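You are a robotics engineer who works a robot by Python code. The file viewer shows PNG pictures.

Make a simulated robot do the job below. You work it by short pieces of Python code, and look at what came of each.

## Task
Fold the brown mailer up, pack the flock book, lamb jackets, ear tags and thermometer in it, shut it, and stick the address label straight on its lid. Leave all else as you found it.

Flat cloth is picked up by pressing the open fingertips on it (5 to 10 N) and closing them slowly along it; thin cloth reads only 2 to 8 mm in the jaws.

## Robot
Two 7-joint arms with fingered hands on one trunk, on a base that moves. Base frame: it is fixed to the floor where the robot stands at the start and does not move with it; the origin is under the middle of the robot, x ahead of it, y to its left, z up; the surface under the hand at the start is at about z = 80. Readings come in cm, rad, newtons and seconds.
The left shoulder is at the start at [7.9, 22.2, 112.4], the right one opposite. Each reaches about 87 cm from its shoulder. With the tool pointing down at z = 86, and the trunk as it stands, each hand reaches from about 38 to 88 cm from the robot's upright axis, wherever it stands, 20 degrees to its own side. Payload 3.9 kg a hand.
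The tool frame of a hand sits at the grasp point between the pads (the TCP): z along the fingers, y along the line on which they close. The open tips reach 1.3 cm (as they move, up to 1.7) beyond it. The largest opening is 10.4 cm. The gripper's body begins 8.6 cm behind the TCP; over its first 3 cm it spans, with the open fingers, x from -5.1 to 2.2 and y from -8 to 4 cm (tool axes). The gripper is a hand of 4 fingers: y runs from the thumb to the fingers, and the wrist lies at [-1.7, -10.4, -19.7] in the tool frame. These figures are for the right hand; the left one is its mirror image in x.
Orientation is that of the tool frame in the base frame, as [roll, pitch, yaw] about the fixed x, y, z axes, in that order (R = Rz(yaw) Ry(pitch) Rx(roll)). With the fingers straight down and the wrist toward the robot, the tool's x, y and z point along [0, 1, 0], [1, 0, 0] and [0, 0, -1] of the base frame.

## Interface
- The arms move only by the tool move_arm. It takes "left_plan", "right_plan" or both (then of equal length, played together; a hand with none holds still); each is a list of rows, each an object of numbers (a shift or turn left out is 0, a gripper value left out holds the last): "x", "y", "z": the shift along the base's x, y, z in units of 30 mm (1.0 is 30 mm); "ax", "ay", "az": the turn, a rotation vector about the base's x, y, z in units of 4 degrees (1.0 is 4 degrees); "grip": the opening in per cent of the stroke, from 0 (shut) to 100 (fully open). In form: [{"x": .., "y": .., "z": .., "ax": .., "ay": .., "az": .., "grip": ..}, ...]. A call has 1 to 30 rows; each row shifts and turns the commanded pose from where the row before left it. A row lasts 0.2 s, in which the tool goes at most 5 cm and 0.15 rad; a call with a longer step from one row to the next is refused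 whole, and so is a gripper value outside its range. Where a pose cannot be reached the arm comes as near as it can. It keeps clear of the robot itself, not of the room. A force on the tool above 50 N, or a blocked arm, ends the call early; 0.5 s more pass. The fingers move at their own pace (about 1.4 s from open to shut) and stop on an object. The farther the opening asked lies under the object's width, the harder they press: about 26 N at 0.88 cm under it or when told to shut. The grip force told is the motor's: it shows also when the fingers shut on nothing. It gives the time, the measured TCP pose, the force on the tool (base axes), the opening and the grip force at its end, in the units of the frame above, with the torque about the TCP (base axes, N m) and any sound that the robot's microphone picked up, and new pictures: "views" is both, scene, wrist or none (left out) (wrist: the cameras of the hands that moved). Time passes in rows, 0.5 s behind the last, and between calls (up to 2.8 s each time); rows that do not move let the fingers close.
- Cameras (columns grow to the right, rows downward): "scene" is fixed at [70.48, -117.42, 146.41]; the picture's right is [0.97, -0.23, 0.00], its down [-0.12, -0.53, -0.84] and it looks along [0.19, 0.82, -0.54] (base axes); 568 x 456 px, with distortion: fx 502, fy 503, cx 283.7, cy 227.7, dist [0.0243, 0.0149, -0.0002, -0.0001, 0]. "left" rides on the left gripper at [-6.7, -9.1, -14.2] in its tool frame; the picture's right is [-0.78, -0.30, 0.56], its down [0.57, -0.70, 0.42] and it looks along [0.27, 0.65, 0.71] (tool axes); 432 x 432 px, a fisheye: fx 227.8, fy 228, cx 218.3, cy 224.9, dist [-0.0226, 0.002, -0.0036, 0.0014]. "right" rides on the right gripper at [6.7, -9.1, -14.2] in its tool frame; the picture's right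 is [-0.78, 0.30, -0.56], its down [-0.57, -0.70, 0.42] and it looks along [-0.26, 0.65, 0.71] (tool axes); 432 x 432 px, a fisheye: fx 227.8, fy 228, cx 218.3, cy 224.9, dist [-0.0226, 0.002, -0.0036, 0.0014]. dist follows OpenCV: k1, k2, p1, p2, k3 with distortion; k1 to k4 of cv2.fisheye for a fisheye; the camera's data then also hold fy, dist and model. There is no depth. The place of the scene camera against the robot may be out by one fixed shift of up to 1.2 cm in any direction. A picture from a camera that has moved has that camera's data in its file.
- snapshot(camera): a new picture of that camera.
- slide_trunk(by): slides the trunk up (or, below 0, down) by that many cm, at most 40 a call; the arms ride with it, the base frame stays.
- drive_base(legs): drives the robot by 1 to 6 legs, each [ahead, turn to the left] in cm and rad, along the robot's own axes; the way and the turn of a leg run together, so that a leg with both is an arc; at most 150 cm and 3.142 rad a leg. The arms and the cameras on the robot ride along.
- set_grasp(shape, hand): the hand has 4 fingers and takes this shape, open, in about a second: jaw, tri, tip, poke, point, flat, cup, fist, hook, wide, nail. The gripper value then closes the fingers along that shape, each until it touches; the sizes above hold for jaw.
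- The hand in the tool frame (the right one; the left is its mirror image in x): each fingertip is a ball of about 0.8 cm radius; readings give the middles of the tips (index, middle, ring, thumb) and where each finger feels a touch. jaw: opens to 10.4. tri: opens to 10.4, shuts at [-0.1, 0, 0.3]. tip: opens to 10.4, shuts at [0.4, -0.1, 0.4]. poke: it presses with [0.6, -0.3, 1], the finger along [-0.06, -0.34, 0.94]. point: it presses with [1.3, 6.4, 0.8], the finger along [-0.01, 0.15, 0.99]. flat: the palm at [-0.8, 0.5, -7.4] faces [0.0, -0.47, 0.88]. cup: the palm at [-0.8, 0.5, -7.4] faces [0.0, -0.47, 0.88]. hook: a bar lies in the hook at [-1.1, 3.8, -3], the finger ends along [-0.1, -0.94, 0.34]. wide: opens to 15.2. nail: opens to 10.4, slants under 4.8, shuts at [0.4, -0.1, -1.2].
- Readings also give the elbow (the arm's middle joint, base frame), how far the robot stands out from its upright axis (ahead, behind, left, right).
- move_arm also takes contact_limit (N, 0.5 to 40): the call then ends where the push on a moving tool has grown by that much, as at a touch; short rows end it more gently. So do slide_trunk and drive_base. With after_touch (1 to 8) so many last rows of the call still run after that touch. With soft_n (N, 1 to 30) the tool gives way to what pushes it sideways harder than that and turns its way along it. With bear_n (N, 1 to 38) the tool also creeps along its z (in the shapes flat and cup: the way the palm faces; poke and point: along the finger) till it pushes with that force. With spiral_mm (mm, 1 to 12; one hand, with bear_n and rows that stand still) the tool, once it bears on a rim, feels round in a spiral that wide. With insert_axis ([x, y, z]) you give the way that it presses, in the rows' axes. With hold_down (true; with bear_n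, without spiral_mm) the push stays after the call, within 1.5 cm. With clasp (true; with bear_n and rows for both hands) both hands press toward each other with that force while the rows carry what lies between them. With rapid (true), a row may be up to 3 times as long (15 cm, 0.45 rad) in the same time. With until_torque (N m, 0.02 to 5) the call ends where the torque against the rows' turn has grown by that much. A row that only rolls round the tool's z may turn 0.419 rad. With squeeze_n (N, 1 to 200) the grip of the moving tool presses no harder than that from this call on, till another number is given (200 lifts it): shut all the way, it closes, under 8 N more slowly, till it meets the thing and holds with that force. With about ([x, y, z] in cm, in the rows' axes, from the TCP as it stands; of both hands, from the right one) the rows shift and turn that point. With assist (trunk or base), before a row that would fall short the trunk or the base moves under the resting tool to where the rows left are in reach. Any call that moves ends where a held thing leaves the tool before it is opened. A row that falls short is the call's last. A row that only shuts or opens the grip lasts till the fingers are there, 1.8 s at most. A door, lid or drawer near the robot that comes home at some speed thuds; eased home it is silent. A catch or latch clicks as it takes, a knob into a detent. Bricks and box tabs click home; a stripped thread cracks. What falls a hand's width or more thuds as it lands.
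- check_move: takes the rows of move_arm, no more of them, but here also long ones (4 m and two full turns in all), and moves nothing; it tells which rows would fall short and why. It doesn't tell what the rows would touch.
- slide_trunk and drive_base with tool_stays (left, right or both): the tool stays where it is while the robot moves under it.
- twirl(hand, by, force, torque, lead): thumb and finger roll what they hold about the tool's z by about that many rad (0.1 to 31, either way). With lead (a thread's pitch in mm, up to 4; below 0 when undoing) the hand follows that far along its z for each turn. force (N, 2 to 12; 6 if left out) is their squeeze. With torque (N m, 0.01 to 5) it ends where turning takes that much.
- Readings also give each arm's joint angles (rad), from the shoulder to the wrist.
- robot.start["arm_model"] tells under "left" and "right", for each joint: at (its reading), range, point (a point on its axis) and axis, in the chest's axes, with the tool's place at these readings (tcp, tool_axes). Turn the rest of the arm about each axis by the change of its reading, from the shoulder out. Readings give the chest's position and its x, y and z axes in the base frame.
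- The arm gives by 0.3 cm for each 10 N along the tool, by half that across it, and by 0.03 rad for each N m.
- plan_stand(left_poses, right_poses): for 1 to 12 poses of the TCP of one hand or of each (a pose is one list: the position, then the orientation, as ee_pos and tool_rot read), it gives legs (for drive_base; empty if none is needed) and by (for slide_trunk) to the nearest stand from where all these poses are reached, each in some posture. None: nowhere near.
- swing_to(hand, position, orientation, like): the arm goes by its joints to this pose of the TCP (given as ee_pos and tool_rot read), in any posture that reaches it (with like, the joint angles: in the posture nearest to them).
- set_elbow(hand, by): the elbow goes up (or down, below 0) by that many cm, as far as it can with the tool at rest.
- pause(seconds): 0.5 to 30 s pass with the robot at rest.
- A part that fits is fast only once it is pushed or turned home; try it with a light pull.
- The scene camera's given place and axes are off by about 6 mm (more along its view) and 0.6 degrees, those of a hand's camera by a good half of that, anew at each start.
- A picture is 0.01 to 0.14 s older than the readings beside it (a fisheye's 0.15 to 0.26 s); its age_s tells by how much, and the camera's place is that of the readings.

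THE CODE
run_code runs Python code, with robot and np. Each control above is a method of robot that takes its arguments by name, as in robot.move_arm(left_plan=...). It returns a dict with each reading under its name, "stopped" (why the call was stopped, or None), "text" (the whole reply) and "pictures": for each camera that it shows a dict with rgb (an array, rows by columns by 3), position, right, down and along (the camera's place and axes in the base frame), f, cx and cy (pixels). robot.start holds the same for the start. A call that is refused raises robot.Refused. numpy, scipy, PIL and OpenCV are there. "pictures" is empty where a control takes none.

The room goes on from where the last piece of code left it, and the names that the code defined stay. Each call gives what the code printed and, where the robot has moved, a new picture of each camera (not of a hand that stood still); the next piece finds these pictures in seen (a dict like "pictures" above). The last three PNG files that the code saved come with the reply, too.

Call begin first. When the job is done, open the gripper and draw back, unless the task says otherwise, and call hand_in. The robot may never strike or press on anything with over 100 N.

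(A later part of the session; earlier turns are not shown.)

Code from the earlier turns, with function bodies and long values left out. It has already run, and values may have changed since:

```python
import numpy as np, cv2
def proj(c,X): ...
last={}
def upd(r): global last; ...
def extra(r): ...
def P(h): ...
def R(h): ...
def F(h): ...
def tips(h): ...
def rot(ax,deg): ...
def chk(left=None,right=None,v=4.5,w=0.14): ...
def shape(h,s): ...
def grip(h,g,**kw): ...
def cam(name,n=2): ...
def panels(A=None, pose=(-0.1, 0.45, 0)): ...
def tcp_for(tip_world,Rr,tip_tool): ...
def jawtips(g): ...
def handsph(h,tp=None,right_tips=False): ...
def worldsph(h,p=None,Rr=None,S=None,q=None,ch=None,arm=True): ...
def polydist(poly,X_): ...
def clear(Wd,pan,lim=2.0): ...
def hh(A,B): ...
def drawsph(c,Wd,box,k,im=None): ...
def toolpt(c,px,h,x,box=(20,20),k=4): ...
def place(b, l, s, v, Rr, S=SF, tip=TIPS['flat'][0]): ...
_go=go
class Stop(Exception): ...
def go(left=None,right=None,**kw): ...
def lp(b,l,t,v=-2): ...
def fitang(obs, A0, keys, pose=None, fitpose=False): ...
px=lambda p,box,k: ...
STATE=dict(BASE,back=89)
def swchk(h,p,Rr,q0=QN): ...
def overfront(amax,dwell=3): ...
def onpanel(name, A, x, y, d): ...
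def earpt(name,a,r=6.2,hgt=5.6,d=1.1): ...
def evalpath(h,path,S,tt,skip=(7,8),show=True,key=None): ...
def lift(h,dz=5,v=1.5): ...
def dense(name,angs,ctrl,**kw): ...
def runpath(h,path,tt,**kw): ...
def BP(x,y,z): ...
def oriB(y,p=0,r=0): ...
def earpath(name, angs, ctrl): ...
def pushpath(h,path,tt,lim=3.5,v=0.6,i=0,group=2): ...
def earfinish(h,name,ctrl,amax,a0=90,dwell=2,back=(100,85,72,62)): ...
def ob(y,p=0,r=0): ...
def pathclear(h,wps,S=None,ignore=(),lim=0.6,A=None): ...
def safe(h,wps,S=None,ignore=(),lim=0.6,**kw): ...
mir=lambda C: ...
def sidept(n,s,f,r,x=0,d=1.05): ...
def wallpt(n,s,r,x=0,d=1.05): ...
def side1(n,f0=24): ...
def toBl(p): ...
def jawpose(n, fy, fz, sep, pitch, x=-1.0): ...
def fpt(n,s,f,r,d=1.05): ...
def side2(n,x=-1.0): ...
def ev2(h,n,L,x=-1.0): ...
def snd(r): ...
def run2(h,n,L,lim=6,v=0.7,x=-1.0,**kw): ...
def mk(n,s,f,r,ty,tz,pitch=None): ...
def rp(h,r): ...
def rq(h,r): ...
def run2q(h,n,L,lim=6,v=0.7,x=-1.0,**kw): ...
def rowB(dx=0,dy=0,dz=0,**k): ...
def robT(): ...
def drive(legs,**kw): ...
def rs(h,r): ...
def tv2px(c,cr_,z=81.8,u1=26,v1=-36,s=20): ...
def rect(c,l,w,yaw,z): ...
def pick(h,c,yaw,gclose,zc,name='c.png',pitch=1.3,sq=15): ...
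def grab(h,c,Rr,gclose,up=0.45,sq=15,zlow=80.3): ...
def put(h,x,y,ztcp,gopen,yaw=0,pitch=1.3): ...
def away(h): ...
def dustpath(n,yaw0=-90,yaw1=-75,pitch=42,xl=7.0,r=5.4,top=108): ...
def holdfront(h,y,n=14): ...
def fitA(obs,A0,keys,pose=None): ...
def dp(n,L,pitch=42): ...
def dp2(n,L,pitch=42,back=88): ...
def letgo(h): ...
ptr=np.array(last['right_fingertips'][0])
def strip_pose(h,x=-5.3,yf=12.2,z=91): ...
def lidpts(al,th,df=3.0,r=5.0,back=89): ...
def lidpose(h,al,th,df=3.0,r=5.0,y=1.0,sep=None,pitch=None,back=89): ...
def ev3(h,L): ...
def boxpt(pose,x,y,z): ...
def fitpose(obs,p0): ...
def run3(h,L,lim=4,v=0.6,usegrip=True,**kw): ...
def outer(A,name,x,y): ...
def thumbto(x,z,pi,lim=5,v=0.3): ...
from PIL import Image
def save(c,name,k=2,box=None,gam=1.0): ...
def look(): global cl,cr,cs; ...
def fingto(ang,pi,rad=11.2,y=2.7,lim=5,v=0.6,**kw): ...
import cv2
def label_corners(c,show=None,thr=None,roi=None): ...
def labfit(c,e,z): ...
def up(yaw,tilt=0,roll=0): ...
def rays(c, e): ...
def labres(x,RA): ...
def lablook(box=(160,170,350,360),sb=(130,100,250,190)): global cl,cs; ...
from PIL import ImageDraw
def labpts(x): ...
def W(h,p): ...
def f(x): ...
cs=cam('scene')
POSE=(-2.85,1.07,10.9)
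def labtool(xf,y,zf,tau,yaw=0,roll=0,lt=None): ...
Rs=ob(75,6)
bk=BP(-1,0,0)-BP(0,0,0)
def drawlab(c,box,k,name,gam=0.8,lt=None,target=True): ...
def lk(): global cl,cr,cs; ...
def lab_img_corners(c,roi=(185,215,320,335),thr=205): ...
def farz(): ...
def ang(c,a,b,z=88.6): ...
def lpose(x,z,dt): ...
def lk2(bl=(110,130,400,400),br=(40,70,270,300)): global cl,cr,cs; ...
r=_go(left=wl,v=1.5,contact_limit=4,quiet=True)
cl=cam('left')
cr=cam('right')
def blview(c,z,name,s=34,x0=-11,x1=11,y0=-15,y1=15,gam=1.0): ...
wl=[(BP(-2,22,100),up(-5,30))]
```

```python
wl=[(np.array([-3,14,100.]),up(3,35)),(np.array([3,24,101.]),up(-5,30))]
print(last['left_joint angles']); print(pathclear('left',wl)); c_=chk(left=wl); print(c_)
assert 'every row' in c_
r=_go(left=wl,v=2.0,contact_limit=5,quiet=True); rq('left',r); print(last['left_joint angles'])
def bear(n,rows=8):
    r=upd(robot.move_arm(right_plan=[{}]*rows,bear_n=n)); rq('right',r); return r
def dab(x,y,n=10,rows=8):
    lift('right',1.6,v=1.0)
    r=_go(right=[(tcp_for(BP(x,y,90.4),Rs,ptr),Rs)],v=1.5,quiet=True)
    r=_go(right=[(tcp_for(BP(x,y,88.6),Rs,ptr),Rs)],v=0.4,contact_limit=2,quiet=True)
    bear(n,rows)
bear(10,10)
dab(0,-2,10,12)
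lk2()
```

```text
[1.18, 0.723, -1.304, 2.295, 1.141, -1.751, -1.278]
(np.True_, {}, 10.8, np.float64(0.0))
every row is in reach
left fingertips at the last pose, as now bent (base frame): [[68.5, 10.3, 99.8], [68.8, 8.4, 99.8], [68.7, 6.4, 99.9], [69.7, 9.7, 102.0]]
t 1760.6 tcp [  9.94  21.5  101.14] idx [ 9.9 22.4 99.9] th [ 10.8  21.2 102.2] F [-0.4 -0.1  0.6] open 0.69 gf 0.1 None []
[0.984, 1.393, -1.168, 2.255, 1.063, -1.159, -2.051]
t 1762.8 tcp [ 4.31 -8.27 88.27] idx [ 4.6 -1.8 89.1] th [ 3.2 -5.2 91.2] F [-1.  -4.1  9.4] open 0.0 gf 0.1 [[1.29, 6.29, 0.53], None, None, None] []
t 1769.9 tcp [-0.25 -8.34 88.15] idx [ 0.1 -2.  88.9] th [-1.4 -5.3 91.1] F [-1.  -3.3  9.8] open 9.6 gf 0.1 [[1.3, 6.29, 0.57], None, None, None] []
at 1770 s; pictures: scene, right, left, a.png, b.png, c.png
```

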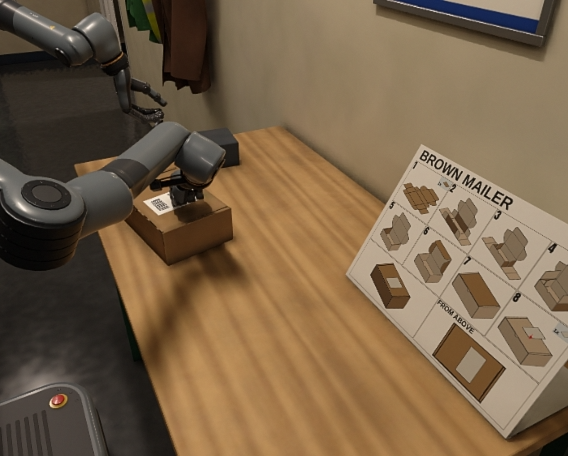

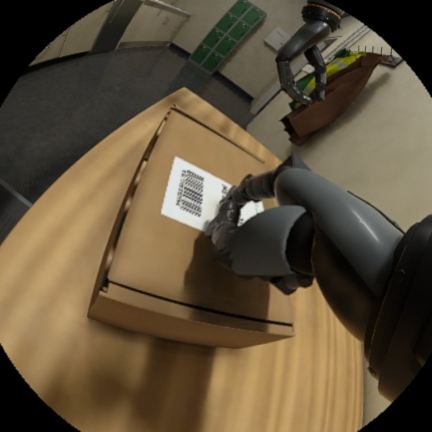

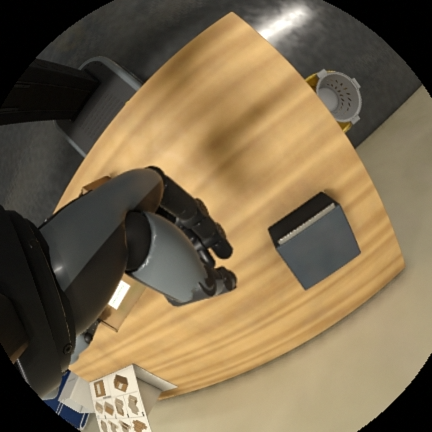

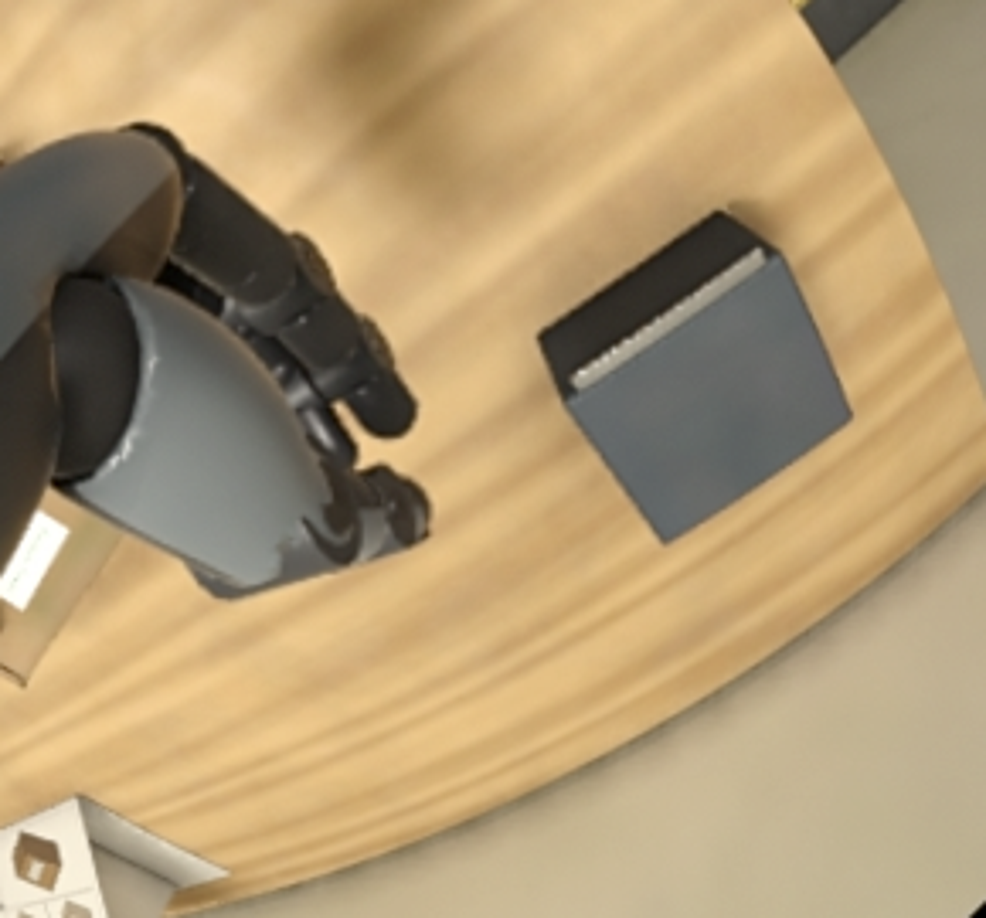

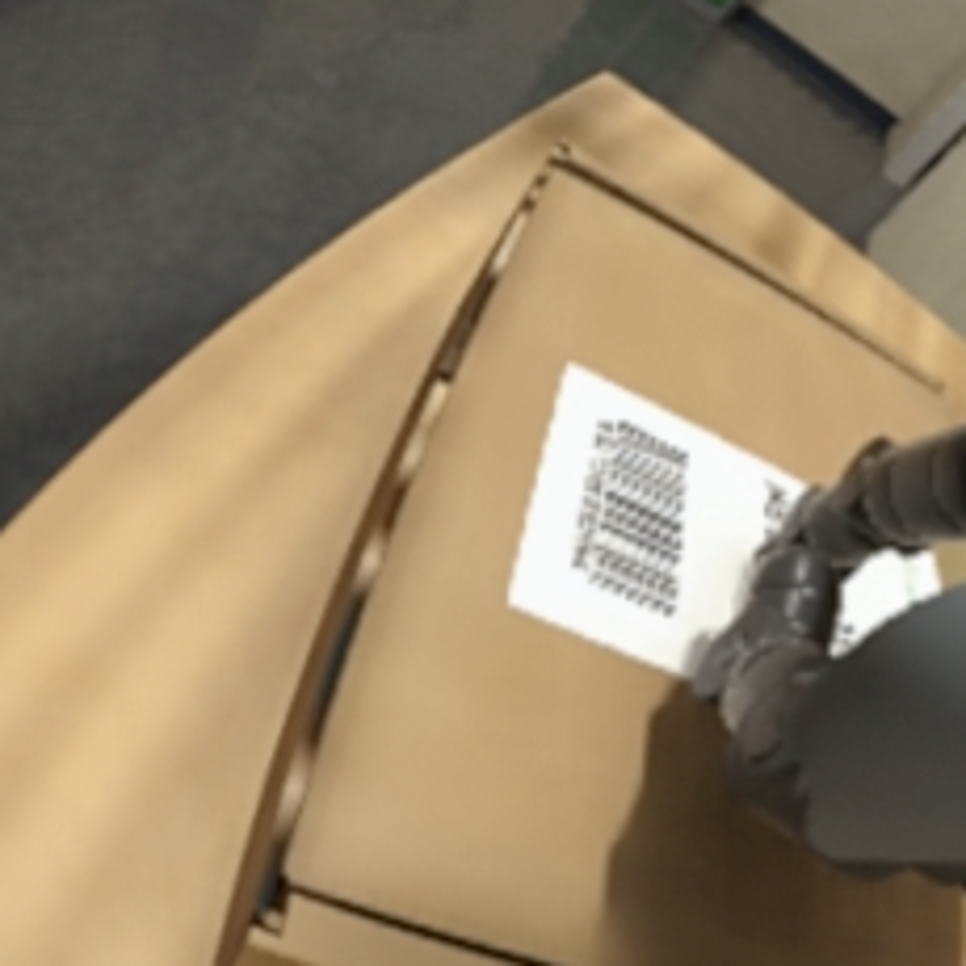

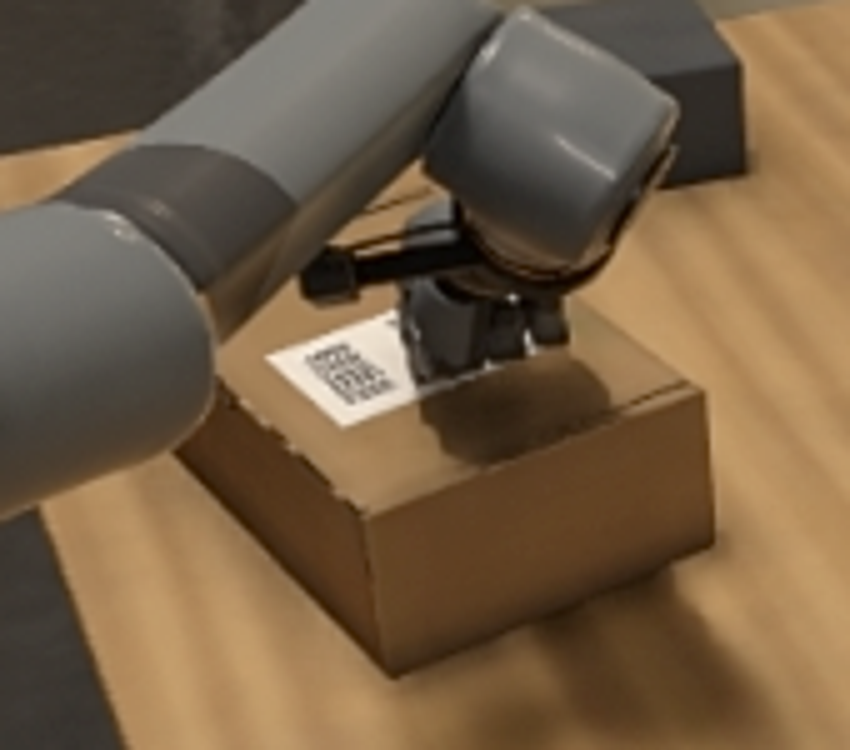

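```python
lift('right',2.0,v=1.0)
Rs=ob(75,-3)
pts=[(-4.2,-2),(-4.2,0.5),(0,0.5),(4.4,0.5),(4.4,-4.5),(0,-4.5),(-4.2,-4.5)]
print(chk(right=[(tcp_for(BP(x,y,89),Rs,ptr),Rs) for x,y in pts]))
r=_go(right=[(tcp_for(BP(-2,-2,90.8),Rs,ptr),Rs)],v=1.0,quiet=True)
for x,y in pts: dab(x,y,9,8)
lift('right',5,v=1.0)
lk2()
```

```text
every row is in reach
right fingertips at the last pose, as now bent (base frame): [[66.6, -20.2, 89.0], [70.0, -26.3, 94.9], [71.9, -26.3, 95.4], [66.5, -23.3, 91.7]]
t 1777.4 tcp [-4.54 -8.37 89.13] idx [-4.3 -1.9 88.8] th [-5.6 -4.9 91.6] F [-2.  -2.9  7.9] open 0.0 gf 0.1 [[1.29, 6.6, 0.57], None, None, None] []
t 1783.2 tcp [-4.49 -6.12 89.1 ] idx [-4.1  0.3 88.9] th [-5.5 -2.6 91.6] F [-1.3 -2.3  8.3] open 9.59 gf 0.2 [[1.29, 6.87, 0.58], None, None, None] []
t 1789.5 tcp [-0.19 -6.05 89.34] idx [ 0.1  0.3 89.1] th [-1.2 -2.5 91.8] F [-0.9 -2.2  8.4] open 0.01 gf 0.1 [[1.18, 6.63, 0.6], None, None, None] []
t 1795.4 tcp [ 3.97 -5.99 89.44] idx [ 4.3  0.5 89.2] th [ 2.9 -2.5 91.9] F [-0.8 -2.2  8.8] open 0.0 gf 0.1 [[1.31, 6.72, 0.58], None, None, None] []
t 1801.5 tcp [  4.   -11.12  89.17] idx [ 4.4 -4.7 89. ] th [ 3.  -7.6 91.7] F [-0.7 -1.2  9.5] open 0.0 gf 0.0 [[1.4, 6.73, 0.58], None, None, None] []
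t 1807.6 tcp [ -0.38 -10.85  89.22] idx [ 0.  -4.5 89. ] th [-1.4 -7.3 91.7] F [-0.8 -2.   7.5] open 9.59 gf 0.0 [[1.25, 6.83, 0.48], None, None, None] []
t 1813.4 tcp [ -4.71 -10.85  89.06] idx [-4.4 -4.5 88.9] th [-5.7 -7.4 91.6] F [-1.1 -2.6  8.7] open 9.6 gf 0.1 [[1.19, 6.8, 0.54], None, None, None] []
at 1815 s; pictures: scene, right, a.png, b.png, c.png
```

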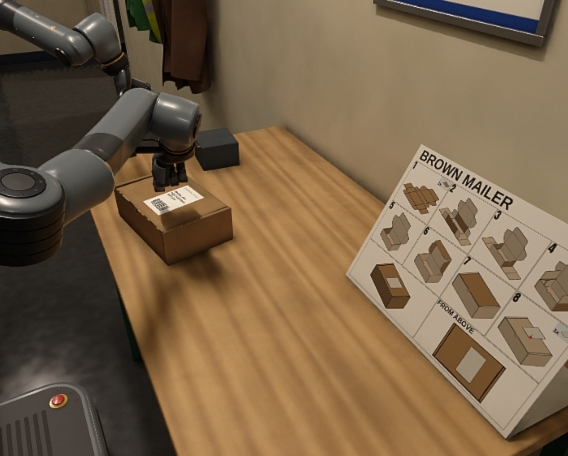

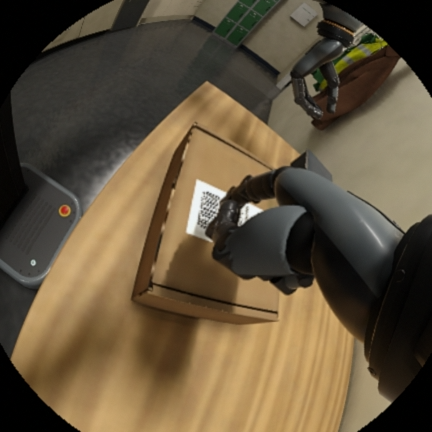

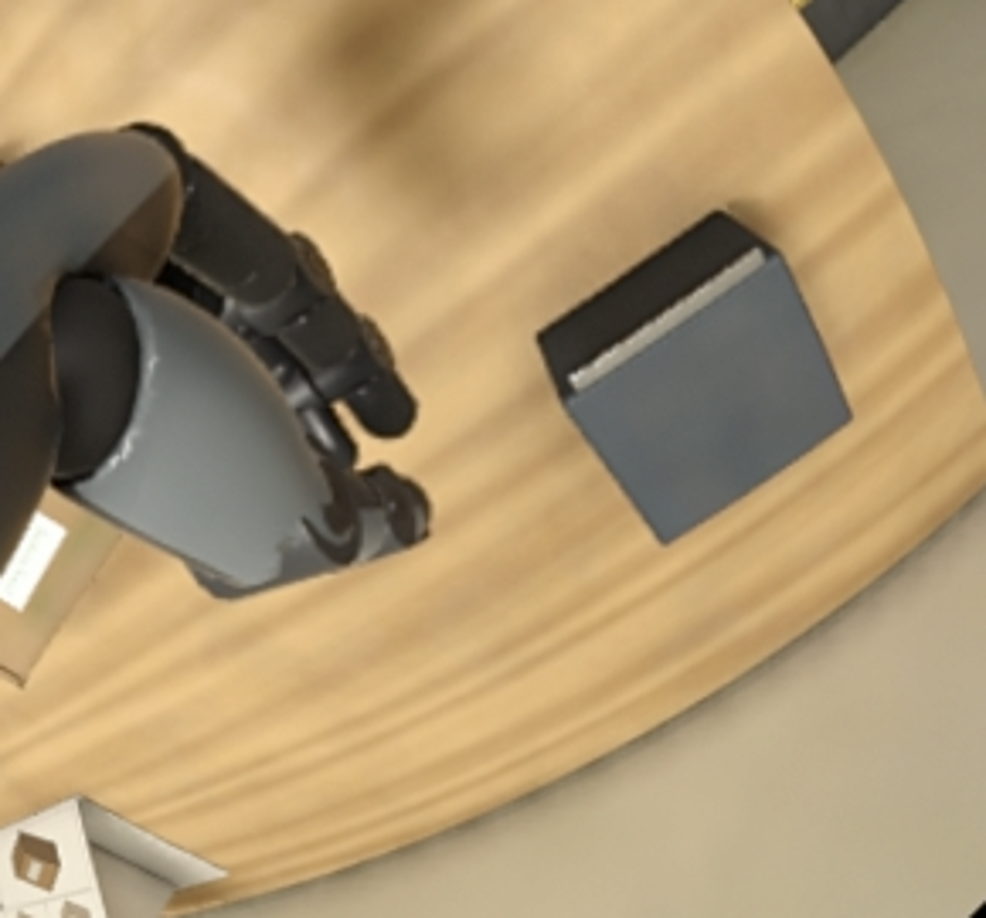

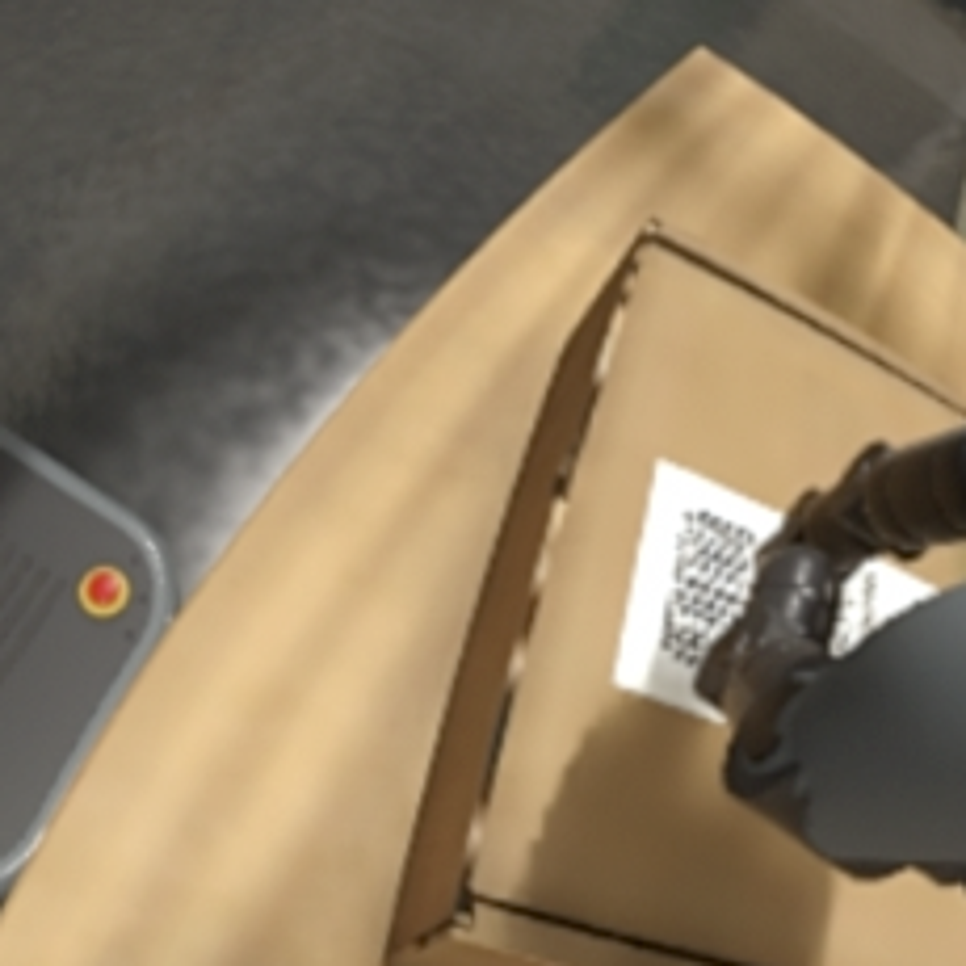

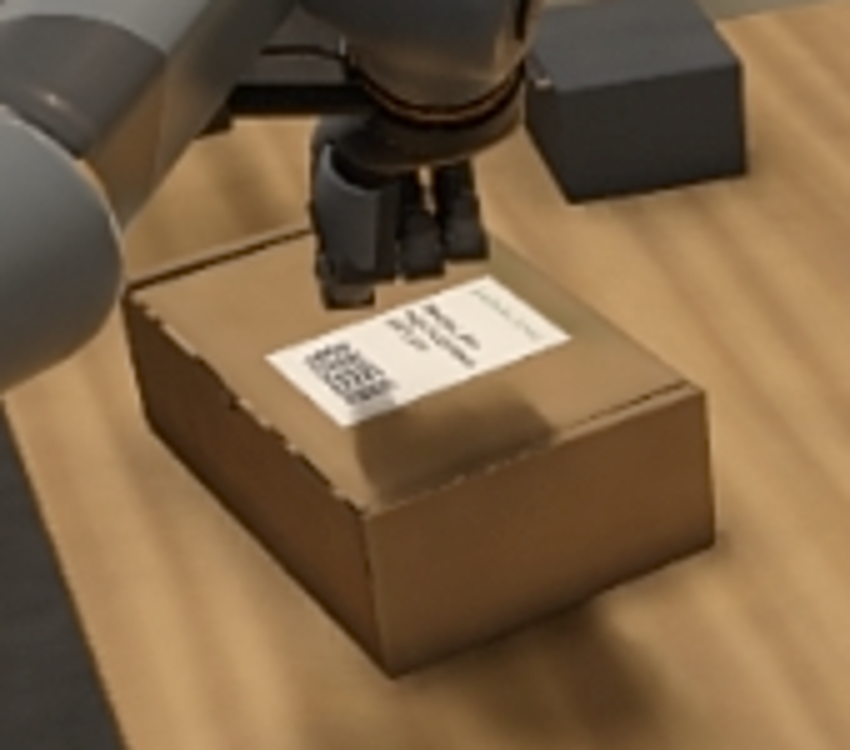

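```python
vp=(tcp_for(BP(9,-4,96),Rs,ptr),Rs)
r=safe('right',[vp],v=2.0); robot.pause(seconds=0.5); V0=cam('right'); S0=cam('scene'); blview(V0,88.3,'a.png')
r=_go(right=[(tcp_for(BP(-0.5,-2,90.4),Rs,ptr),Rs)],v=1.5,quiet=True)
r=_go(right=[(tcp_for(BP(-0.5,-2,88.8),Rs,ptr),Rs)],v=0.25,contact_limit=1.2,quiet=True); rq('right',r)
r=upd(robot.move_arm(right_plan=[{}]*3+[rowB(dx=0.1) for _ in range(10)],bear_n=1.5)); rq('right',r)
lift('right',2.5,v=1.0)
r=safe('right',[vp],v=2.0); robot.pause(seconds=0.5); V1=cam('right'); S1=cam('scene'); blview(V1,88.3,'b.png')
```

```text
t 1821.7 tcp [-0.87 -8.68 89.33] idx [-0.5 -2.3 89.1] th [-1.9 -5.1 91.8] F [0.  0.1 1.8] open 0.01 gf 0.1 [[1.32, 6.35, 0.63], None, None, None] ["stopped in row 7 (right hand): the force on the tool changed by as much as was asked; the commanded pose now lies on the row's line, as far along as the tool got"]
t 1824.7 tcp [ 0.04 -8.68 89.33] idx [ 0.4 -2.3 89.1] th [-1.  -5.1 91.8] F [-0.4 -0.   0.6] open 0.01 gf 0.1 [[1.29, 6.38, 0.57], None, None, None] []
at 1828 s; pictures: scene, right, a.png, b.png
```

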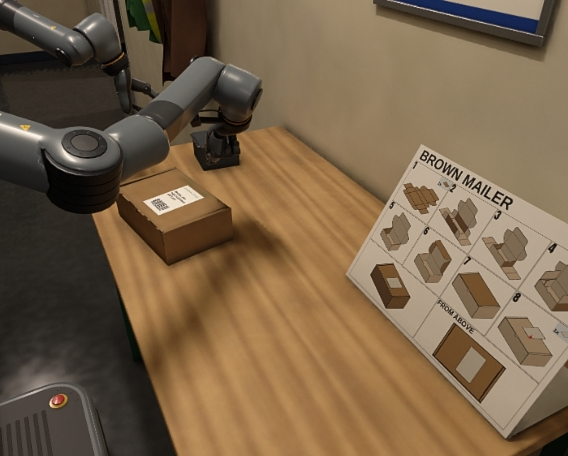

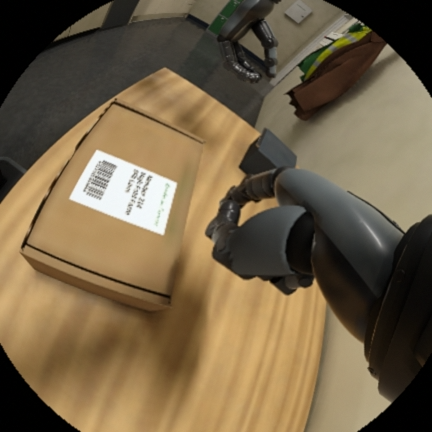

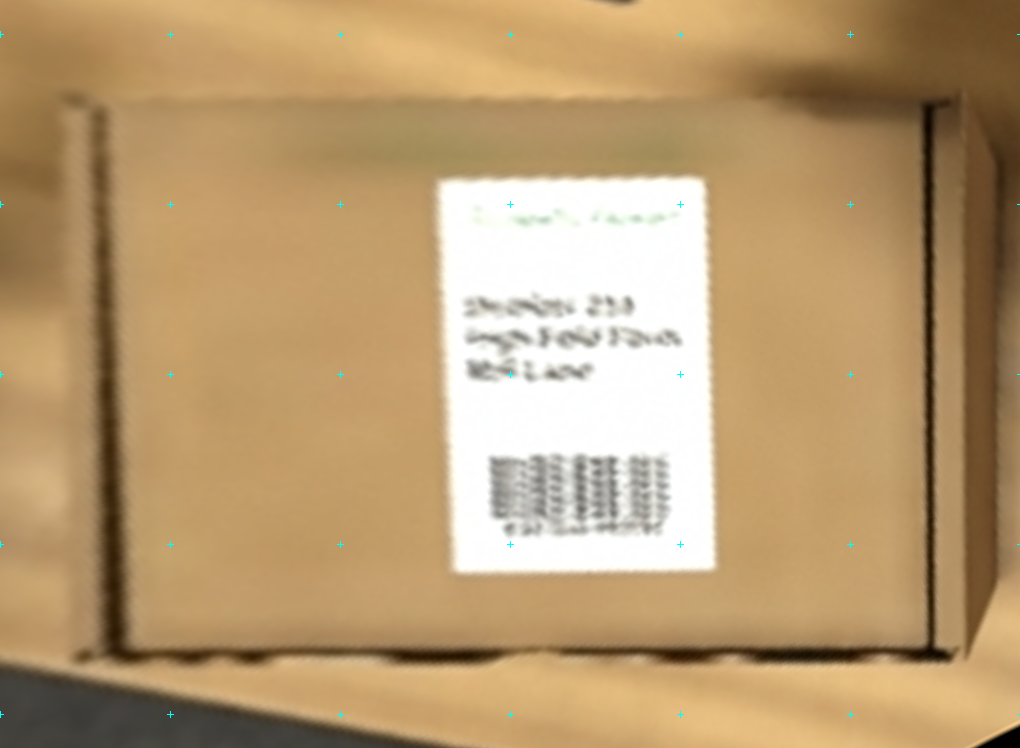

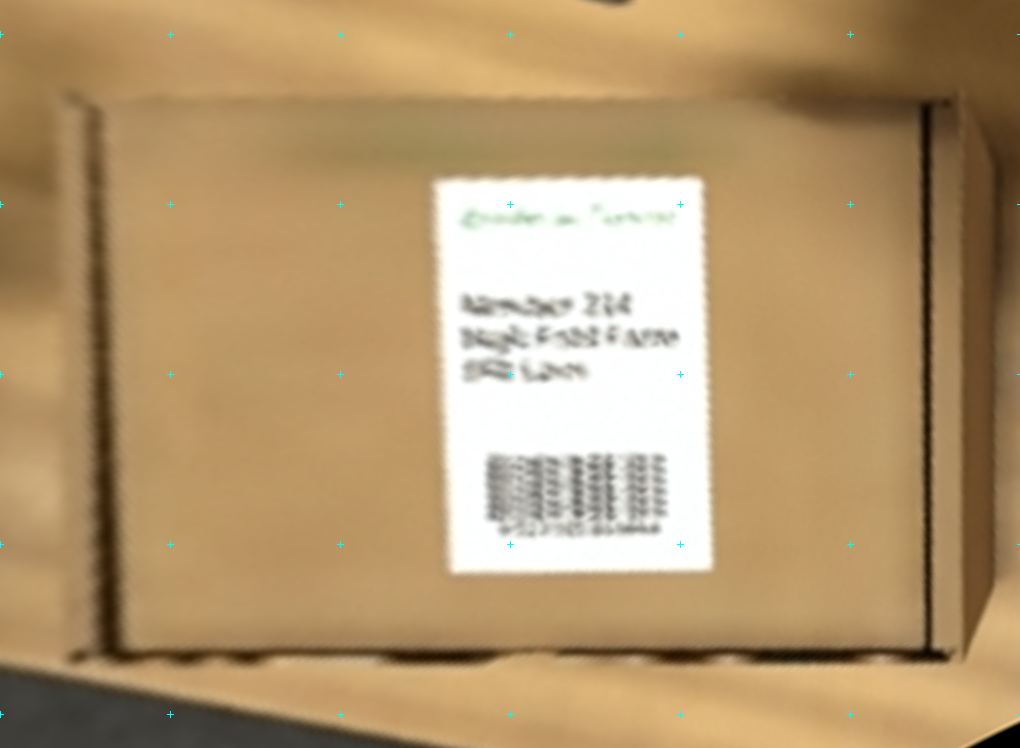

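```python
r=_go(right=[(tcp_for(BP(-0.5,-1.7,90.6),Rs,ptr),Rs)],v=1.5,quiet=True)
r=_go(right=[(tcp_for(BP(-0.5,-1.7,88.8),Rs,ptr),Rs)],v=0.25,contact_limit=1.5,quiet=True); rq('right',r)
r=upd(robot.move_arm(right_plan=[{}]*4+[rowB(dx=0.08) for _ in range(9)],bear_n=3.0)); rq('right',r)
lift('right',2.5,v=1.0)
r=safe('right',[vp],v=2.0); robot.pause(seconds=0.5); V2=cam('right'); S2=cam('scene'); blview(V2,88.3,'b.png')
```

```text
t 1832.0 tcp [-0.99 -8.32 89.27] idx [-0.7 -1.9 89. ] th [-2.  -4.8 91.7] F [-0.1  0.4  2. ] open 9.63 gf 0.1 [[1.23, 6.23, 0.54], None, None, None] ["stopped in row 8 (right hand): the force on the tool changed by as much as was asked; the commanded pose now lies on the row's line, as far along as the tool got"]
t 1835.1 tcp [-0.52 -8.3  89.33] idx [-0.2 -1.9 89.1] th [-1.5 -4.8 91.8] F [-1.8  0.2  3.8] open 9.63 gf 0.1 [[1.27, 6.76, 0.61], None, None, None] []
at 1838 s; pictures: scene, b.png
```

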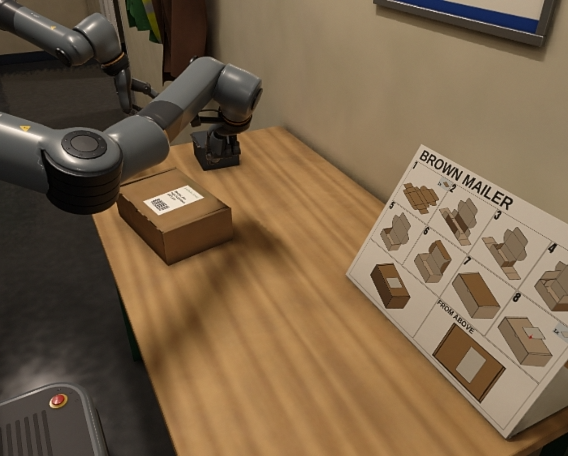

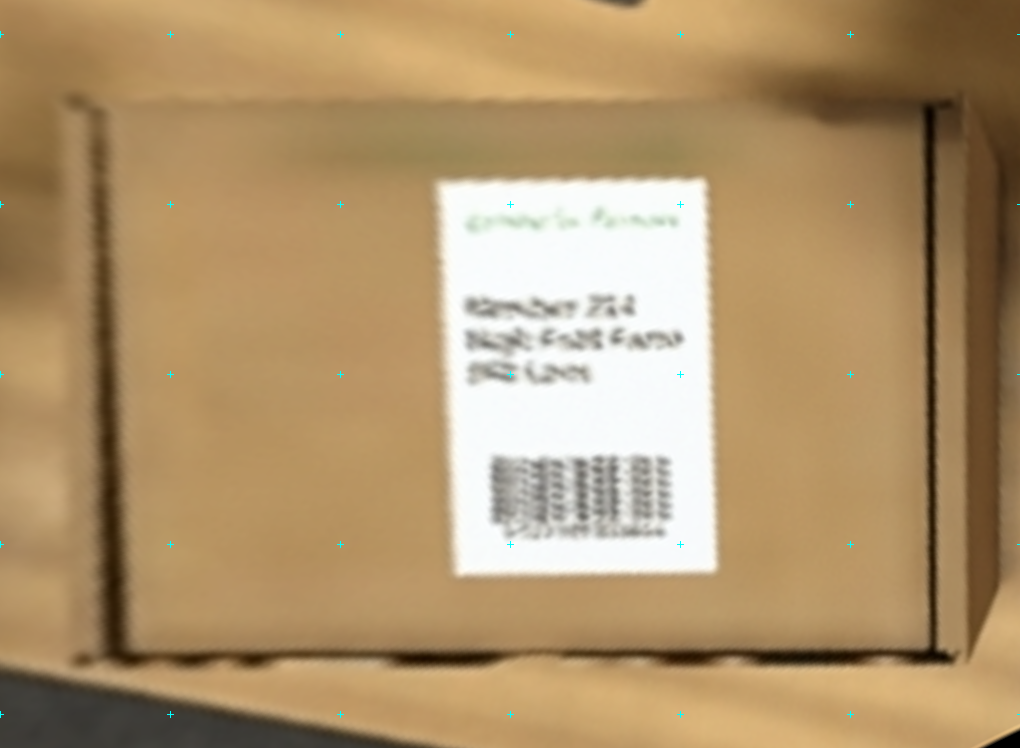

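```python
r=_go(right=[(tcp_for(BP(0,-2,90.6),Rs,ptr),Rs)],v=1.5,quiet=True)
r=_go(right=[(tcp_for(BP(0,-2,88.6),Rs,ptr),Rs)],v=0.4,contact_limit=2,quiet=True)
bear(12,16)
lift('right',5,v=1.0)
wr=[(BP(2,-14,101),ob(40,0)),(BP(2,-18,103),ob(0,0))]
print(pathclear('right',wr)); c_=chk(right=wr); print(c_); assert 'every row' in c_
r=_go(right=wr,v=2.5,contact_limit=6,quiet=True); rq('right',r)
shape('right','jaw'); grip('left',100.)
r=upd(robot.pause(seconds=20)); print(last['left_opening'],last['right_opening'],extra(r))
cr=cam('right'); cs=cam('scene'); save(cs,'a.png',5,box=(90,110,260,280),gam=0.8); blview(cr,88.3,'b.png')
```

```text
t 1845.5 tcp [-0.35 -8.35 89.06] idx [ 0.  -2.  88.9] th [-1.4 -4.9 91.6] F [-1.3 -3.  11.5] open 9.63 gf 0.2 [[1.19, 7.01, 0.59], None, None, None] []
(np.True_, {}, 20.8, np.float64(0.0))
every row is in reach
right fingertips at the last pose, as now bent (base frame): [[82.7, -25.9, 103.1], [77.4, -31.0, 108.7], [77.9, -32.8, 109.2], [79.5, -26.7, 105.7]]
t 1853.5 tcp [  1.98 -17.83 103.13] idx [  8.2 -16.4 103.2] th [  5.  -15.9 105.7] F [ 0.5 -0.4  0.1] open 0.0 gf 0.1 None []
9.53 9.31 left_mean force: [0.02, -0.01, 0.07] | right_mean force: [-0.02, 0.01, -0.05]
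at 1880 s; pictures: scene, right, left, a.png, b.png
```

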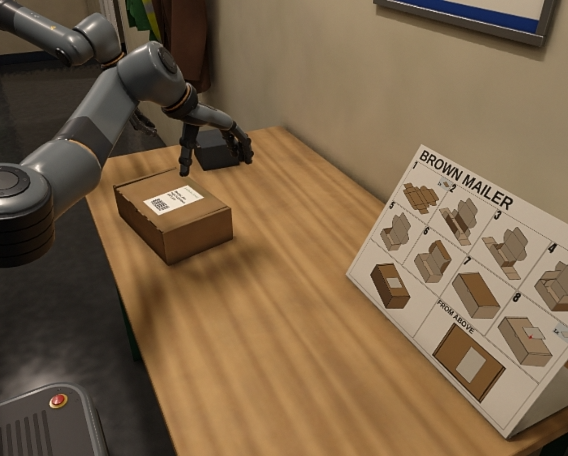

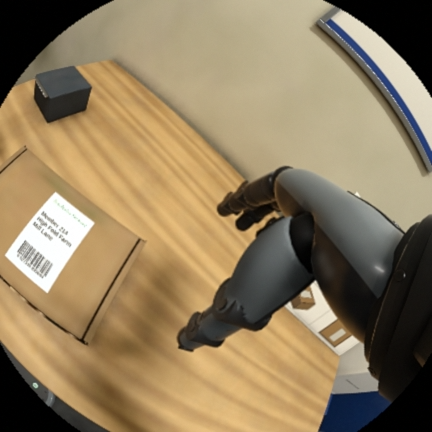

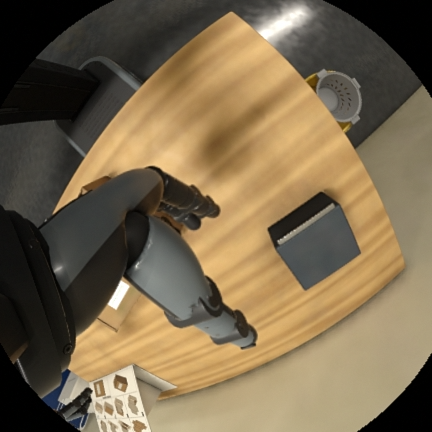

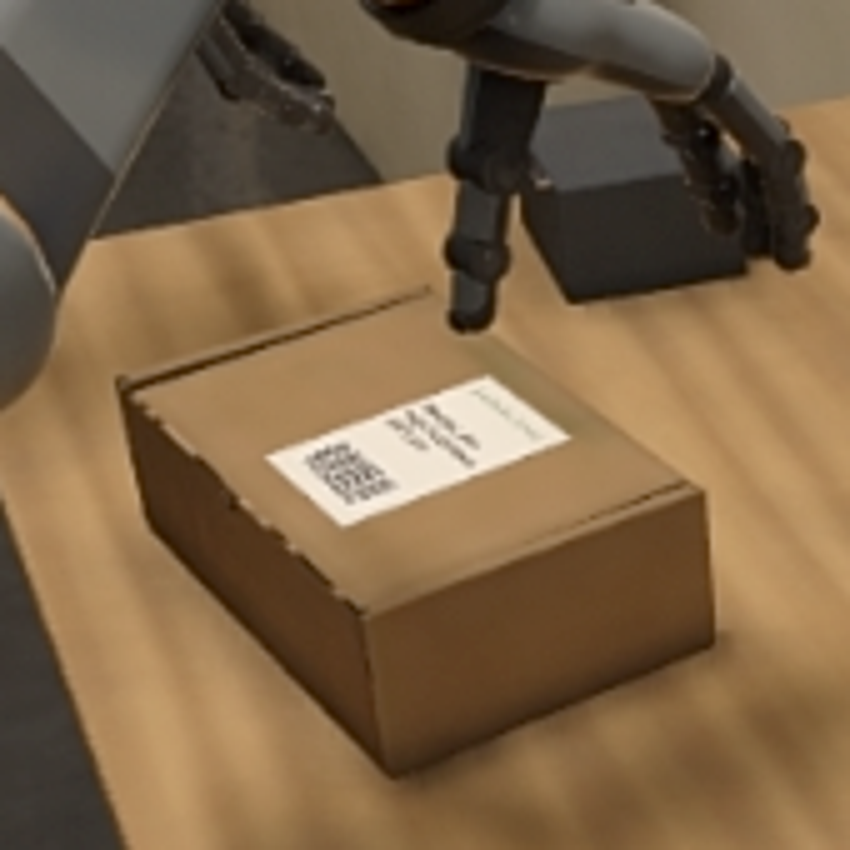

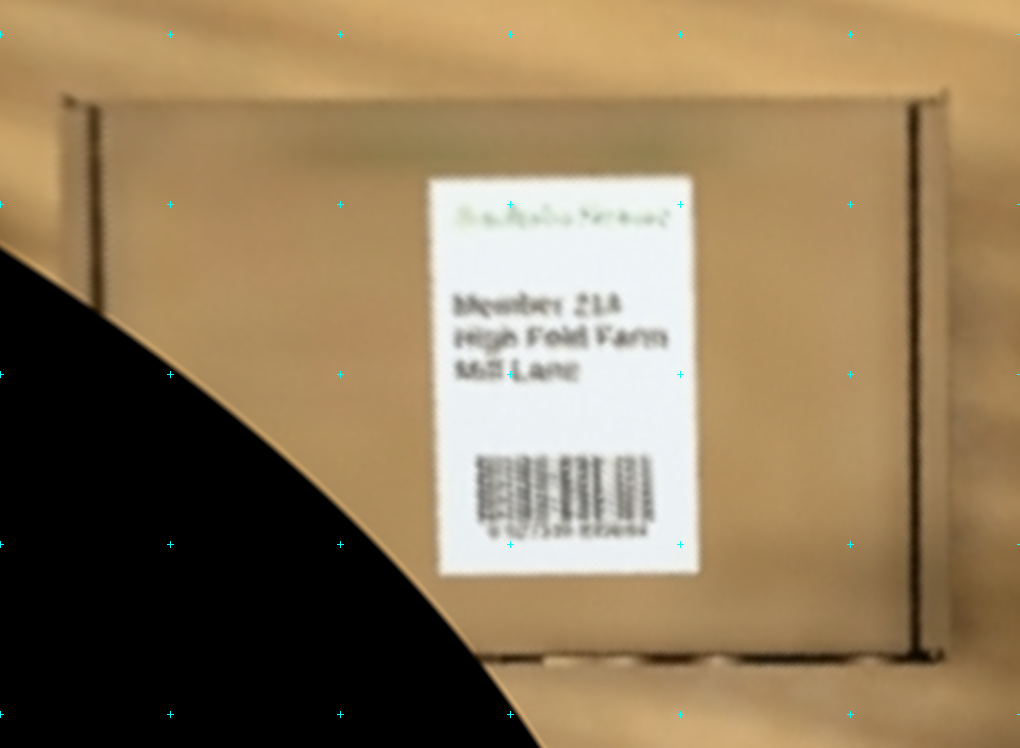

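```python
print(robT(),tips('left')[:,2].min(),tips('right')[:,2].min())
r=upd(robot.slide_trunk(by=4))
r=drive([[-18,0]])
r=upd(robot.pause(seconds=30)); print(extra(r))
cs=cam('scene'); cr=cam('right'); cl=cam('left')
a=Image.fromarray(np.asarray(robot.start['pictures']['scene']['rgb'])); b=Image.fromarray(np.asarray(cs['rgb']))
o=Image.new('RGB',(1136,456)); o.paste(a,(0,0)); o.paste(b,(568,0)); o.save('a.png')
save(cs,'b.png',5,box=(90,110,260,280),gam=0.8); save(cr,'c.png',2.2,gam=0.8)
```

```text
(array([-54.05,   0.43]), np.float64(1.7417916971977032)) 95.7526402706662 102.70725029336052
drive None (array([-72.1 ,  -0.55]), np.float64(1.4553127996322914))
left_mean force: [0.07, 0.0, -0.04] | right_mean force: [0.01, 0.03, 0.03]
at 1915 s; pictures: scene, right, left, a.png, b.png, c.png
```

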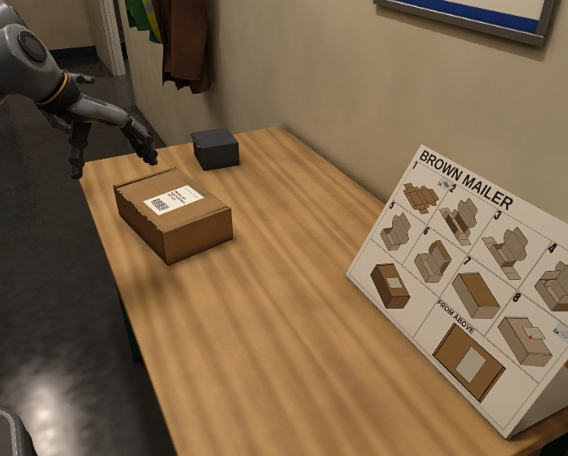

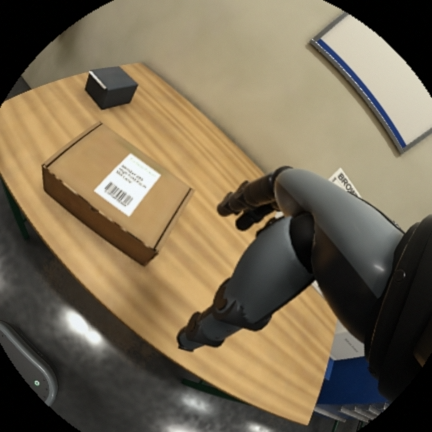

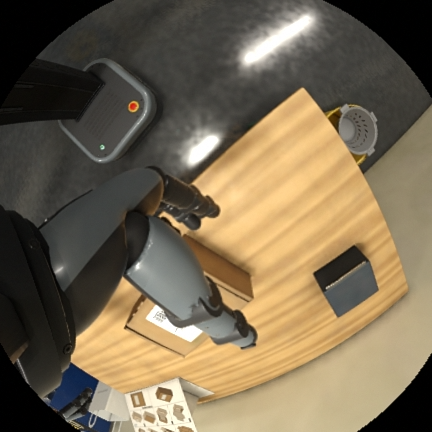

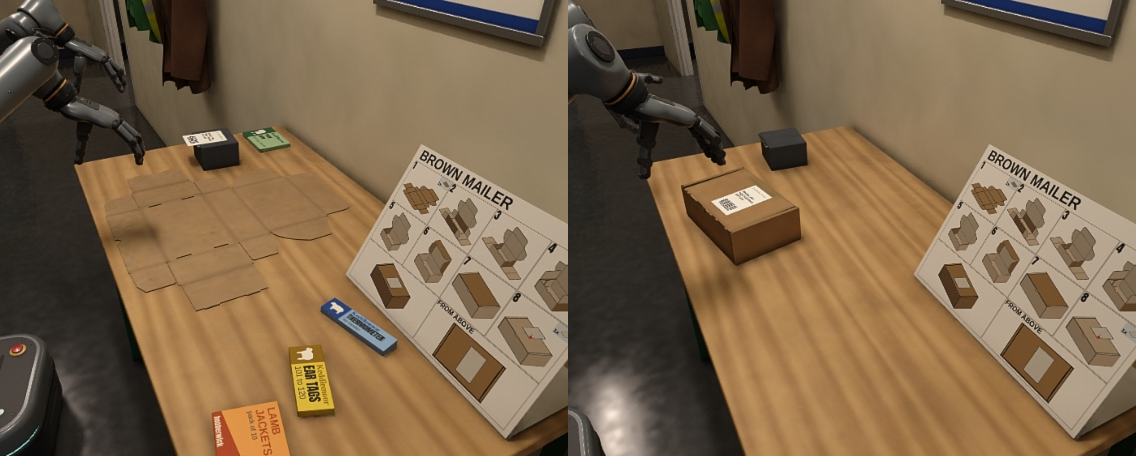

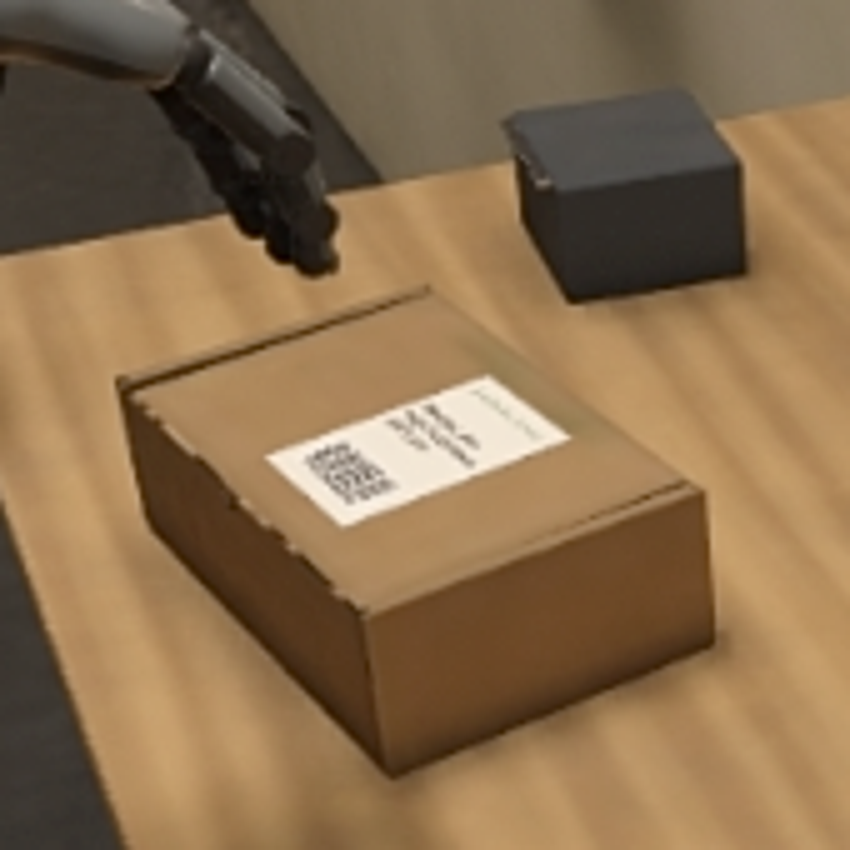

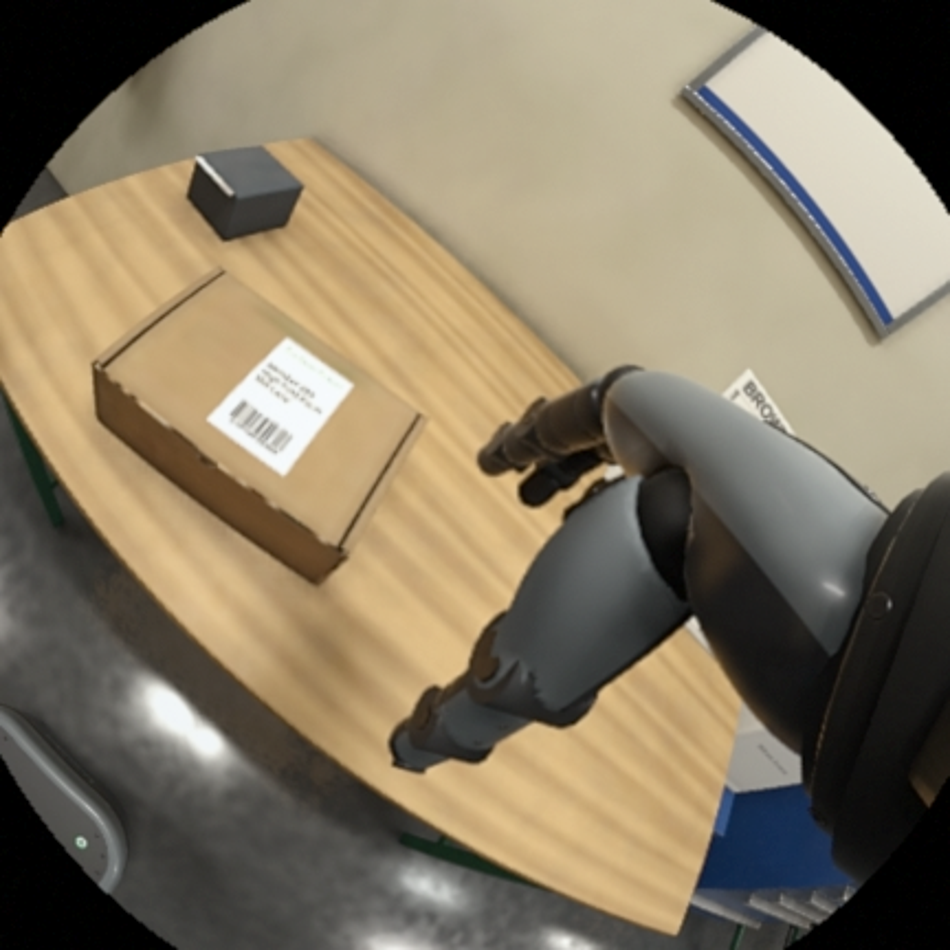

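Request:
hand_in()

```text
Handed in.
```

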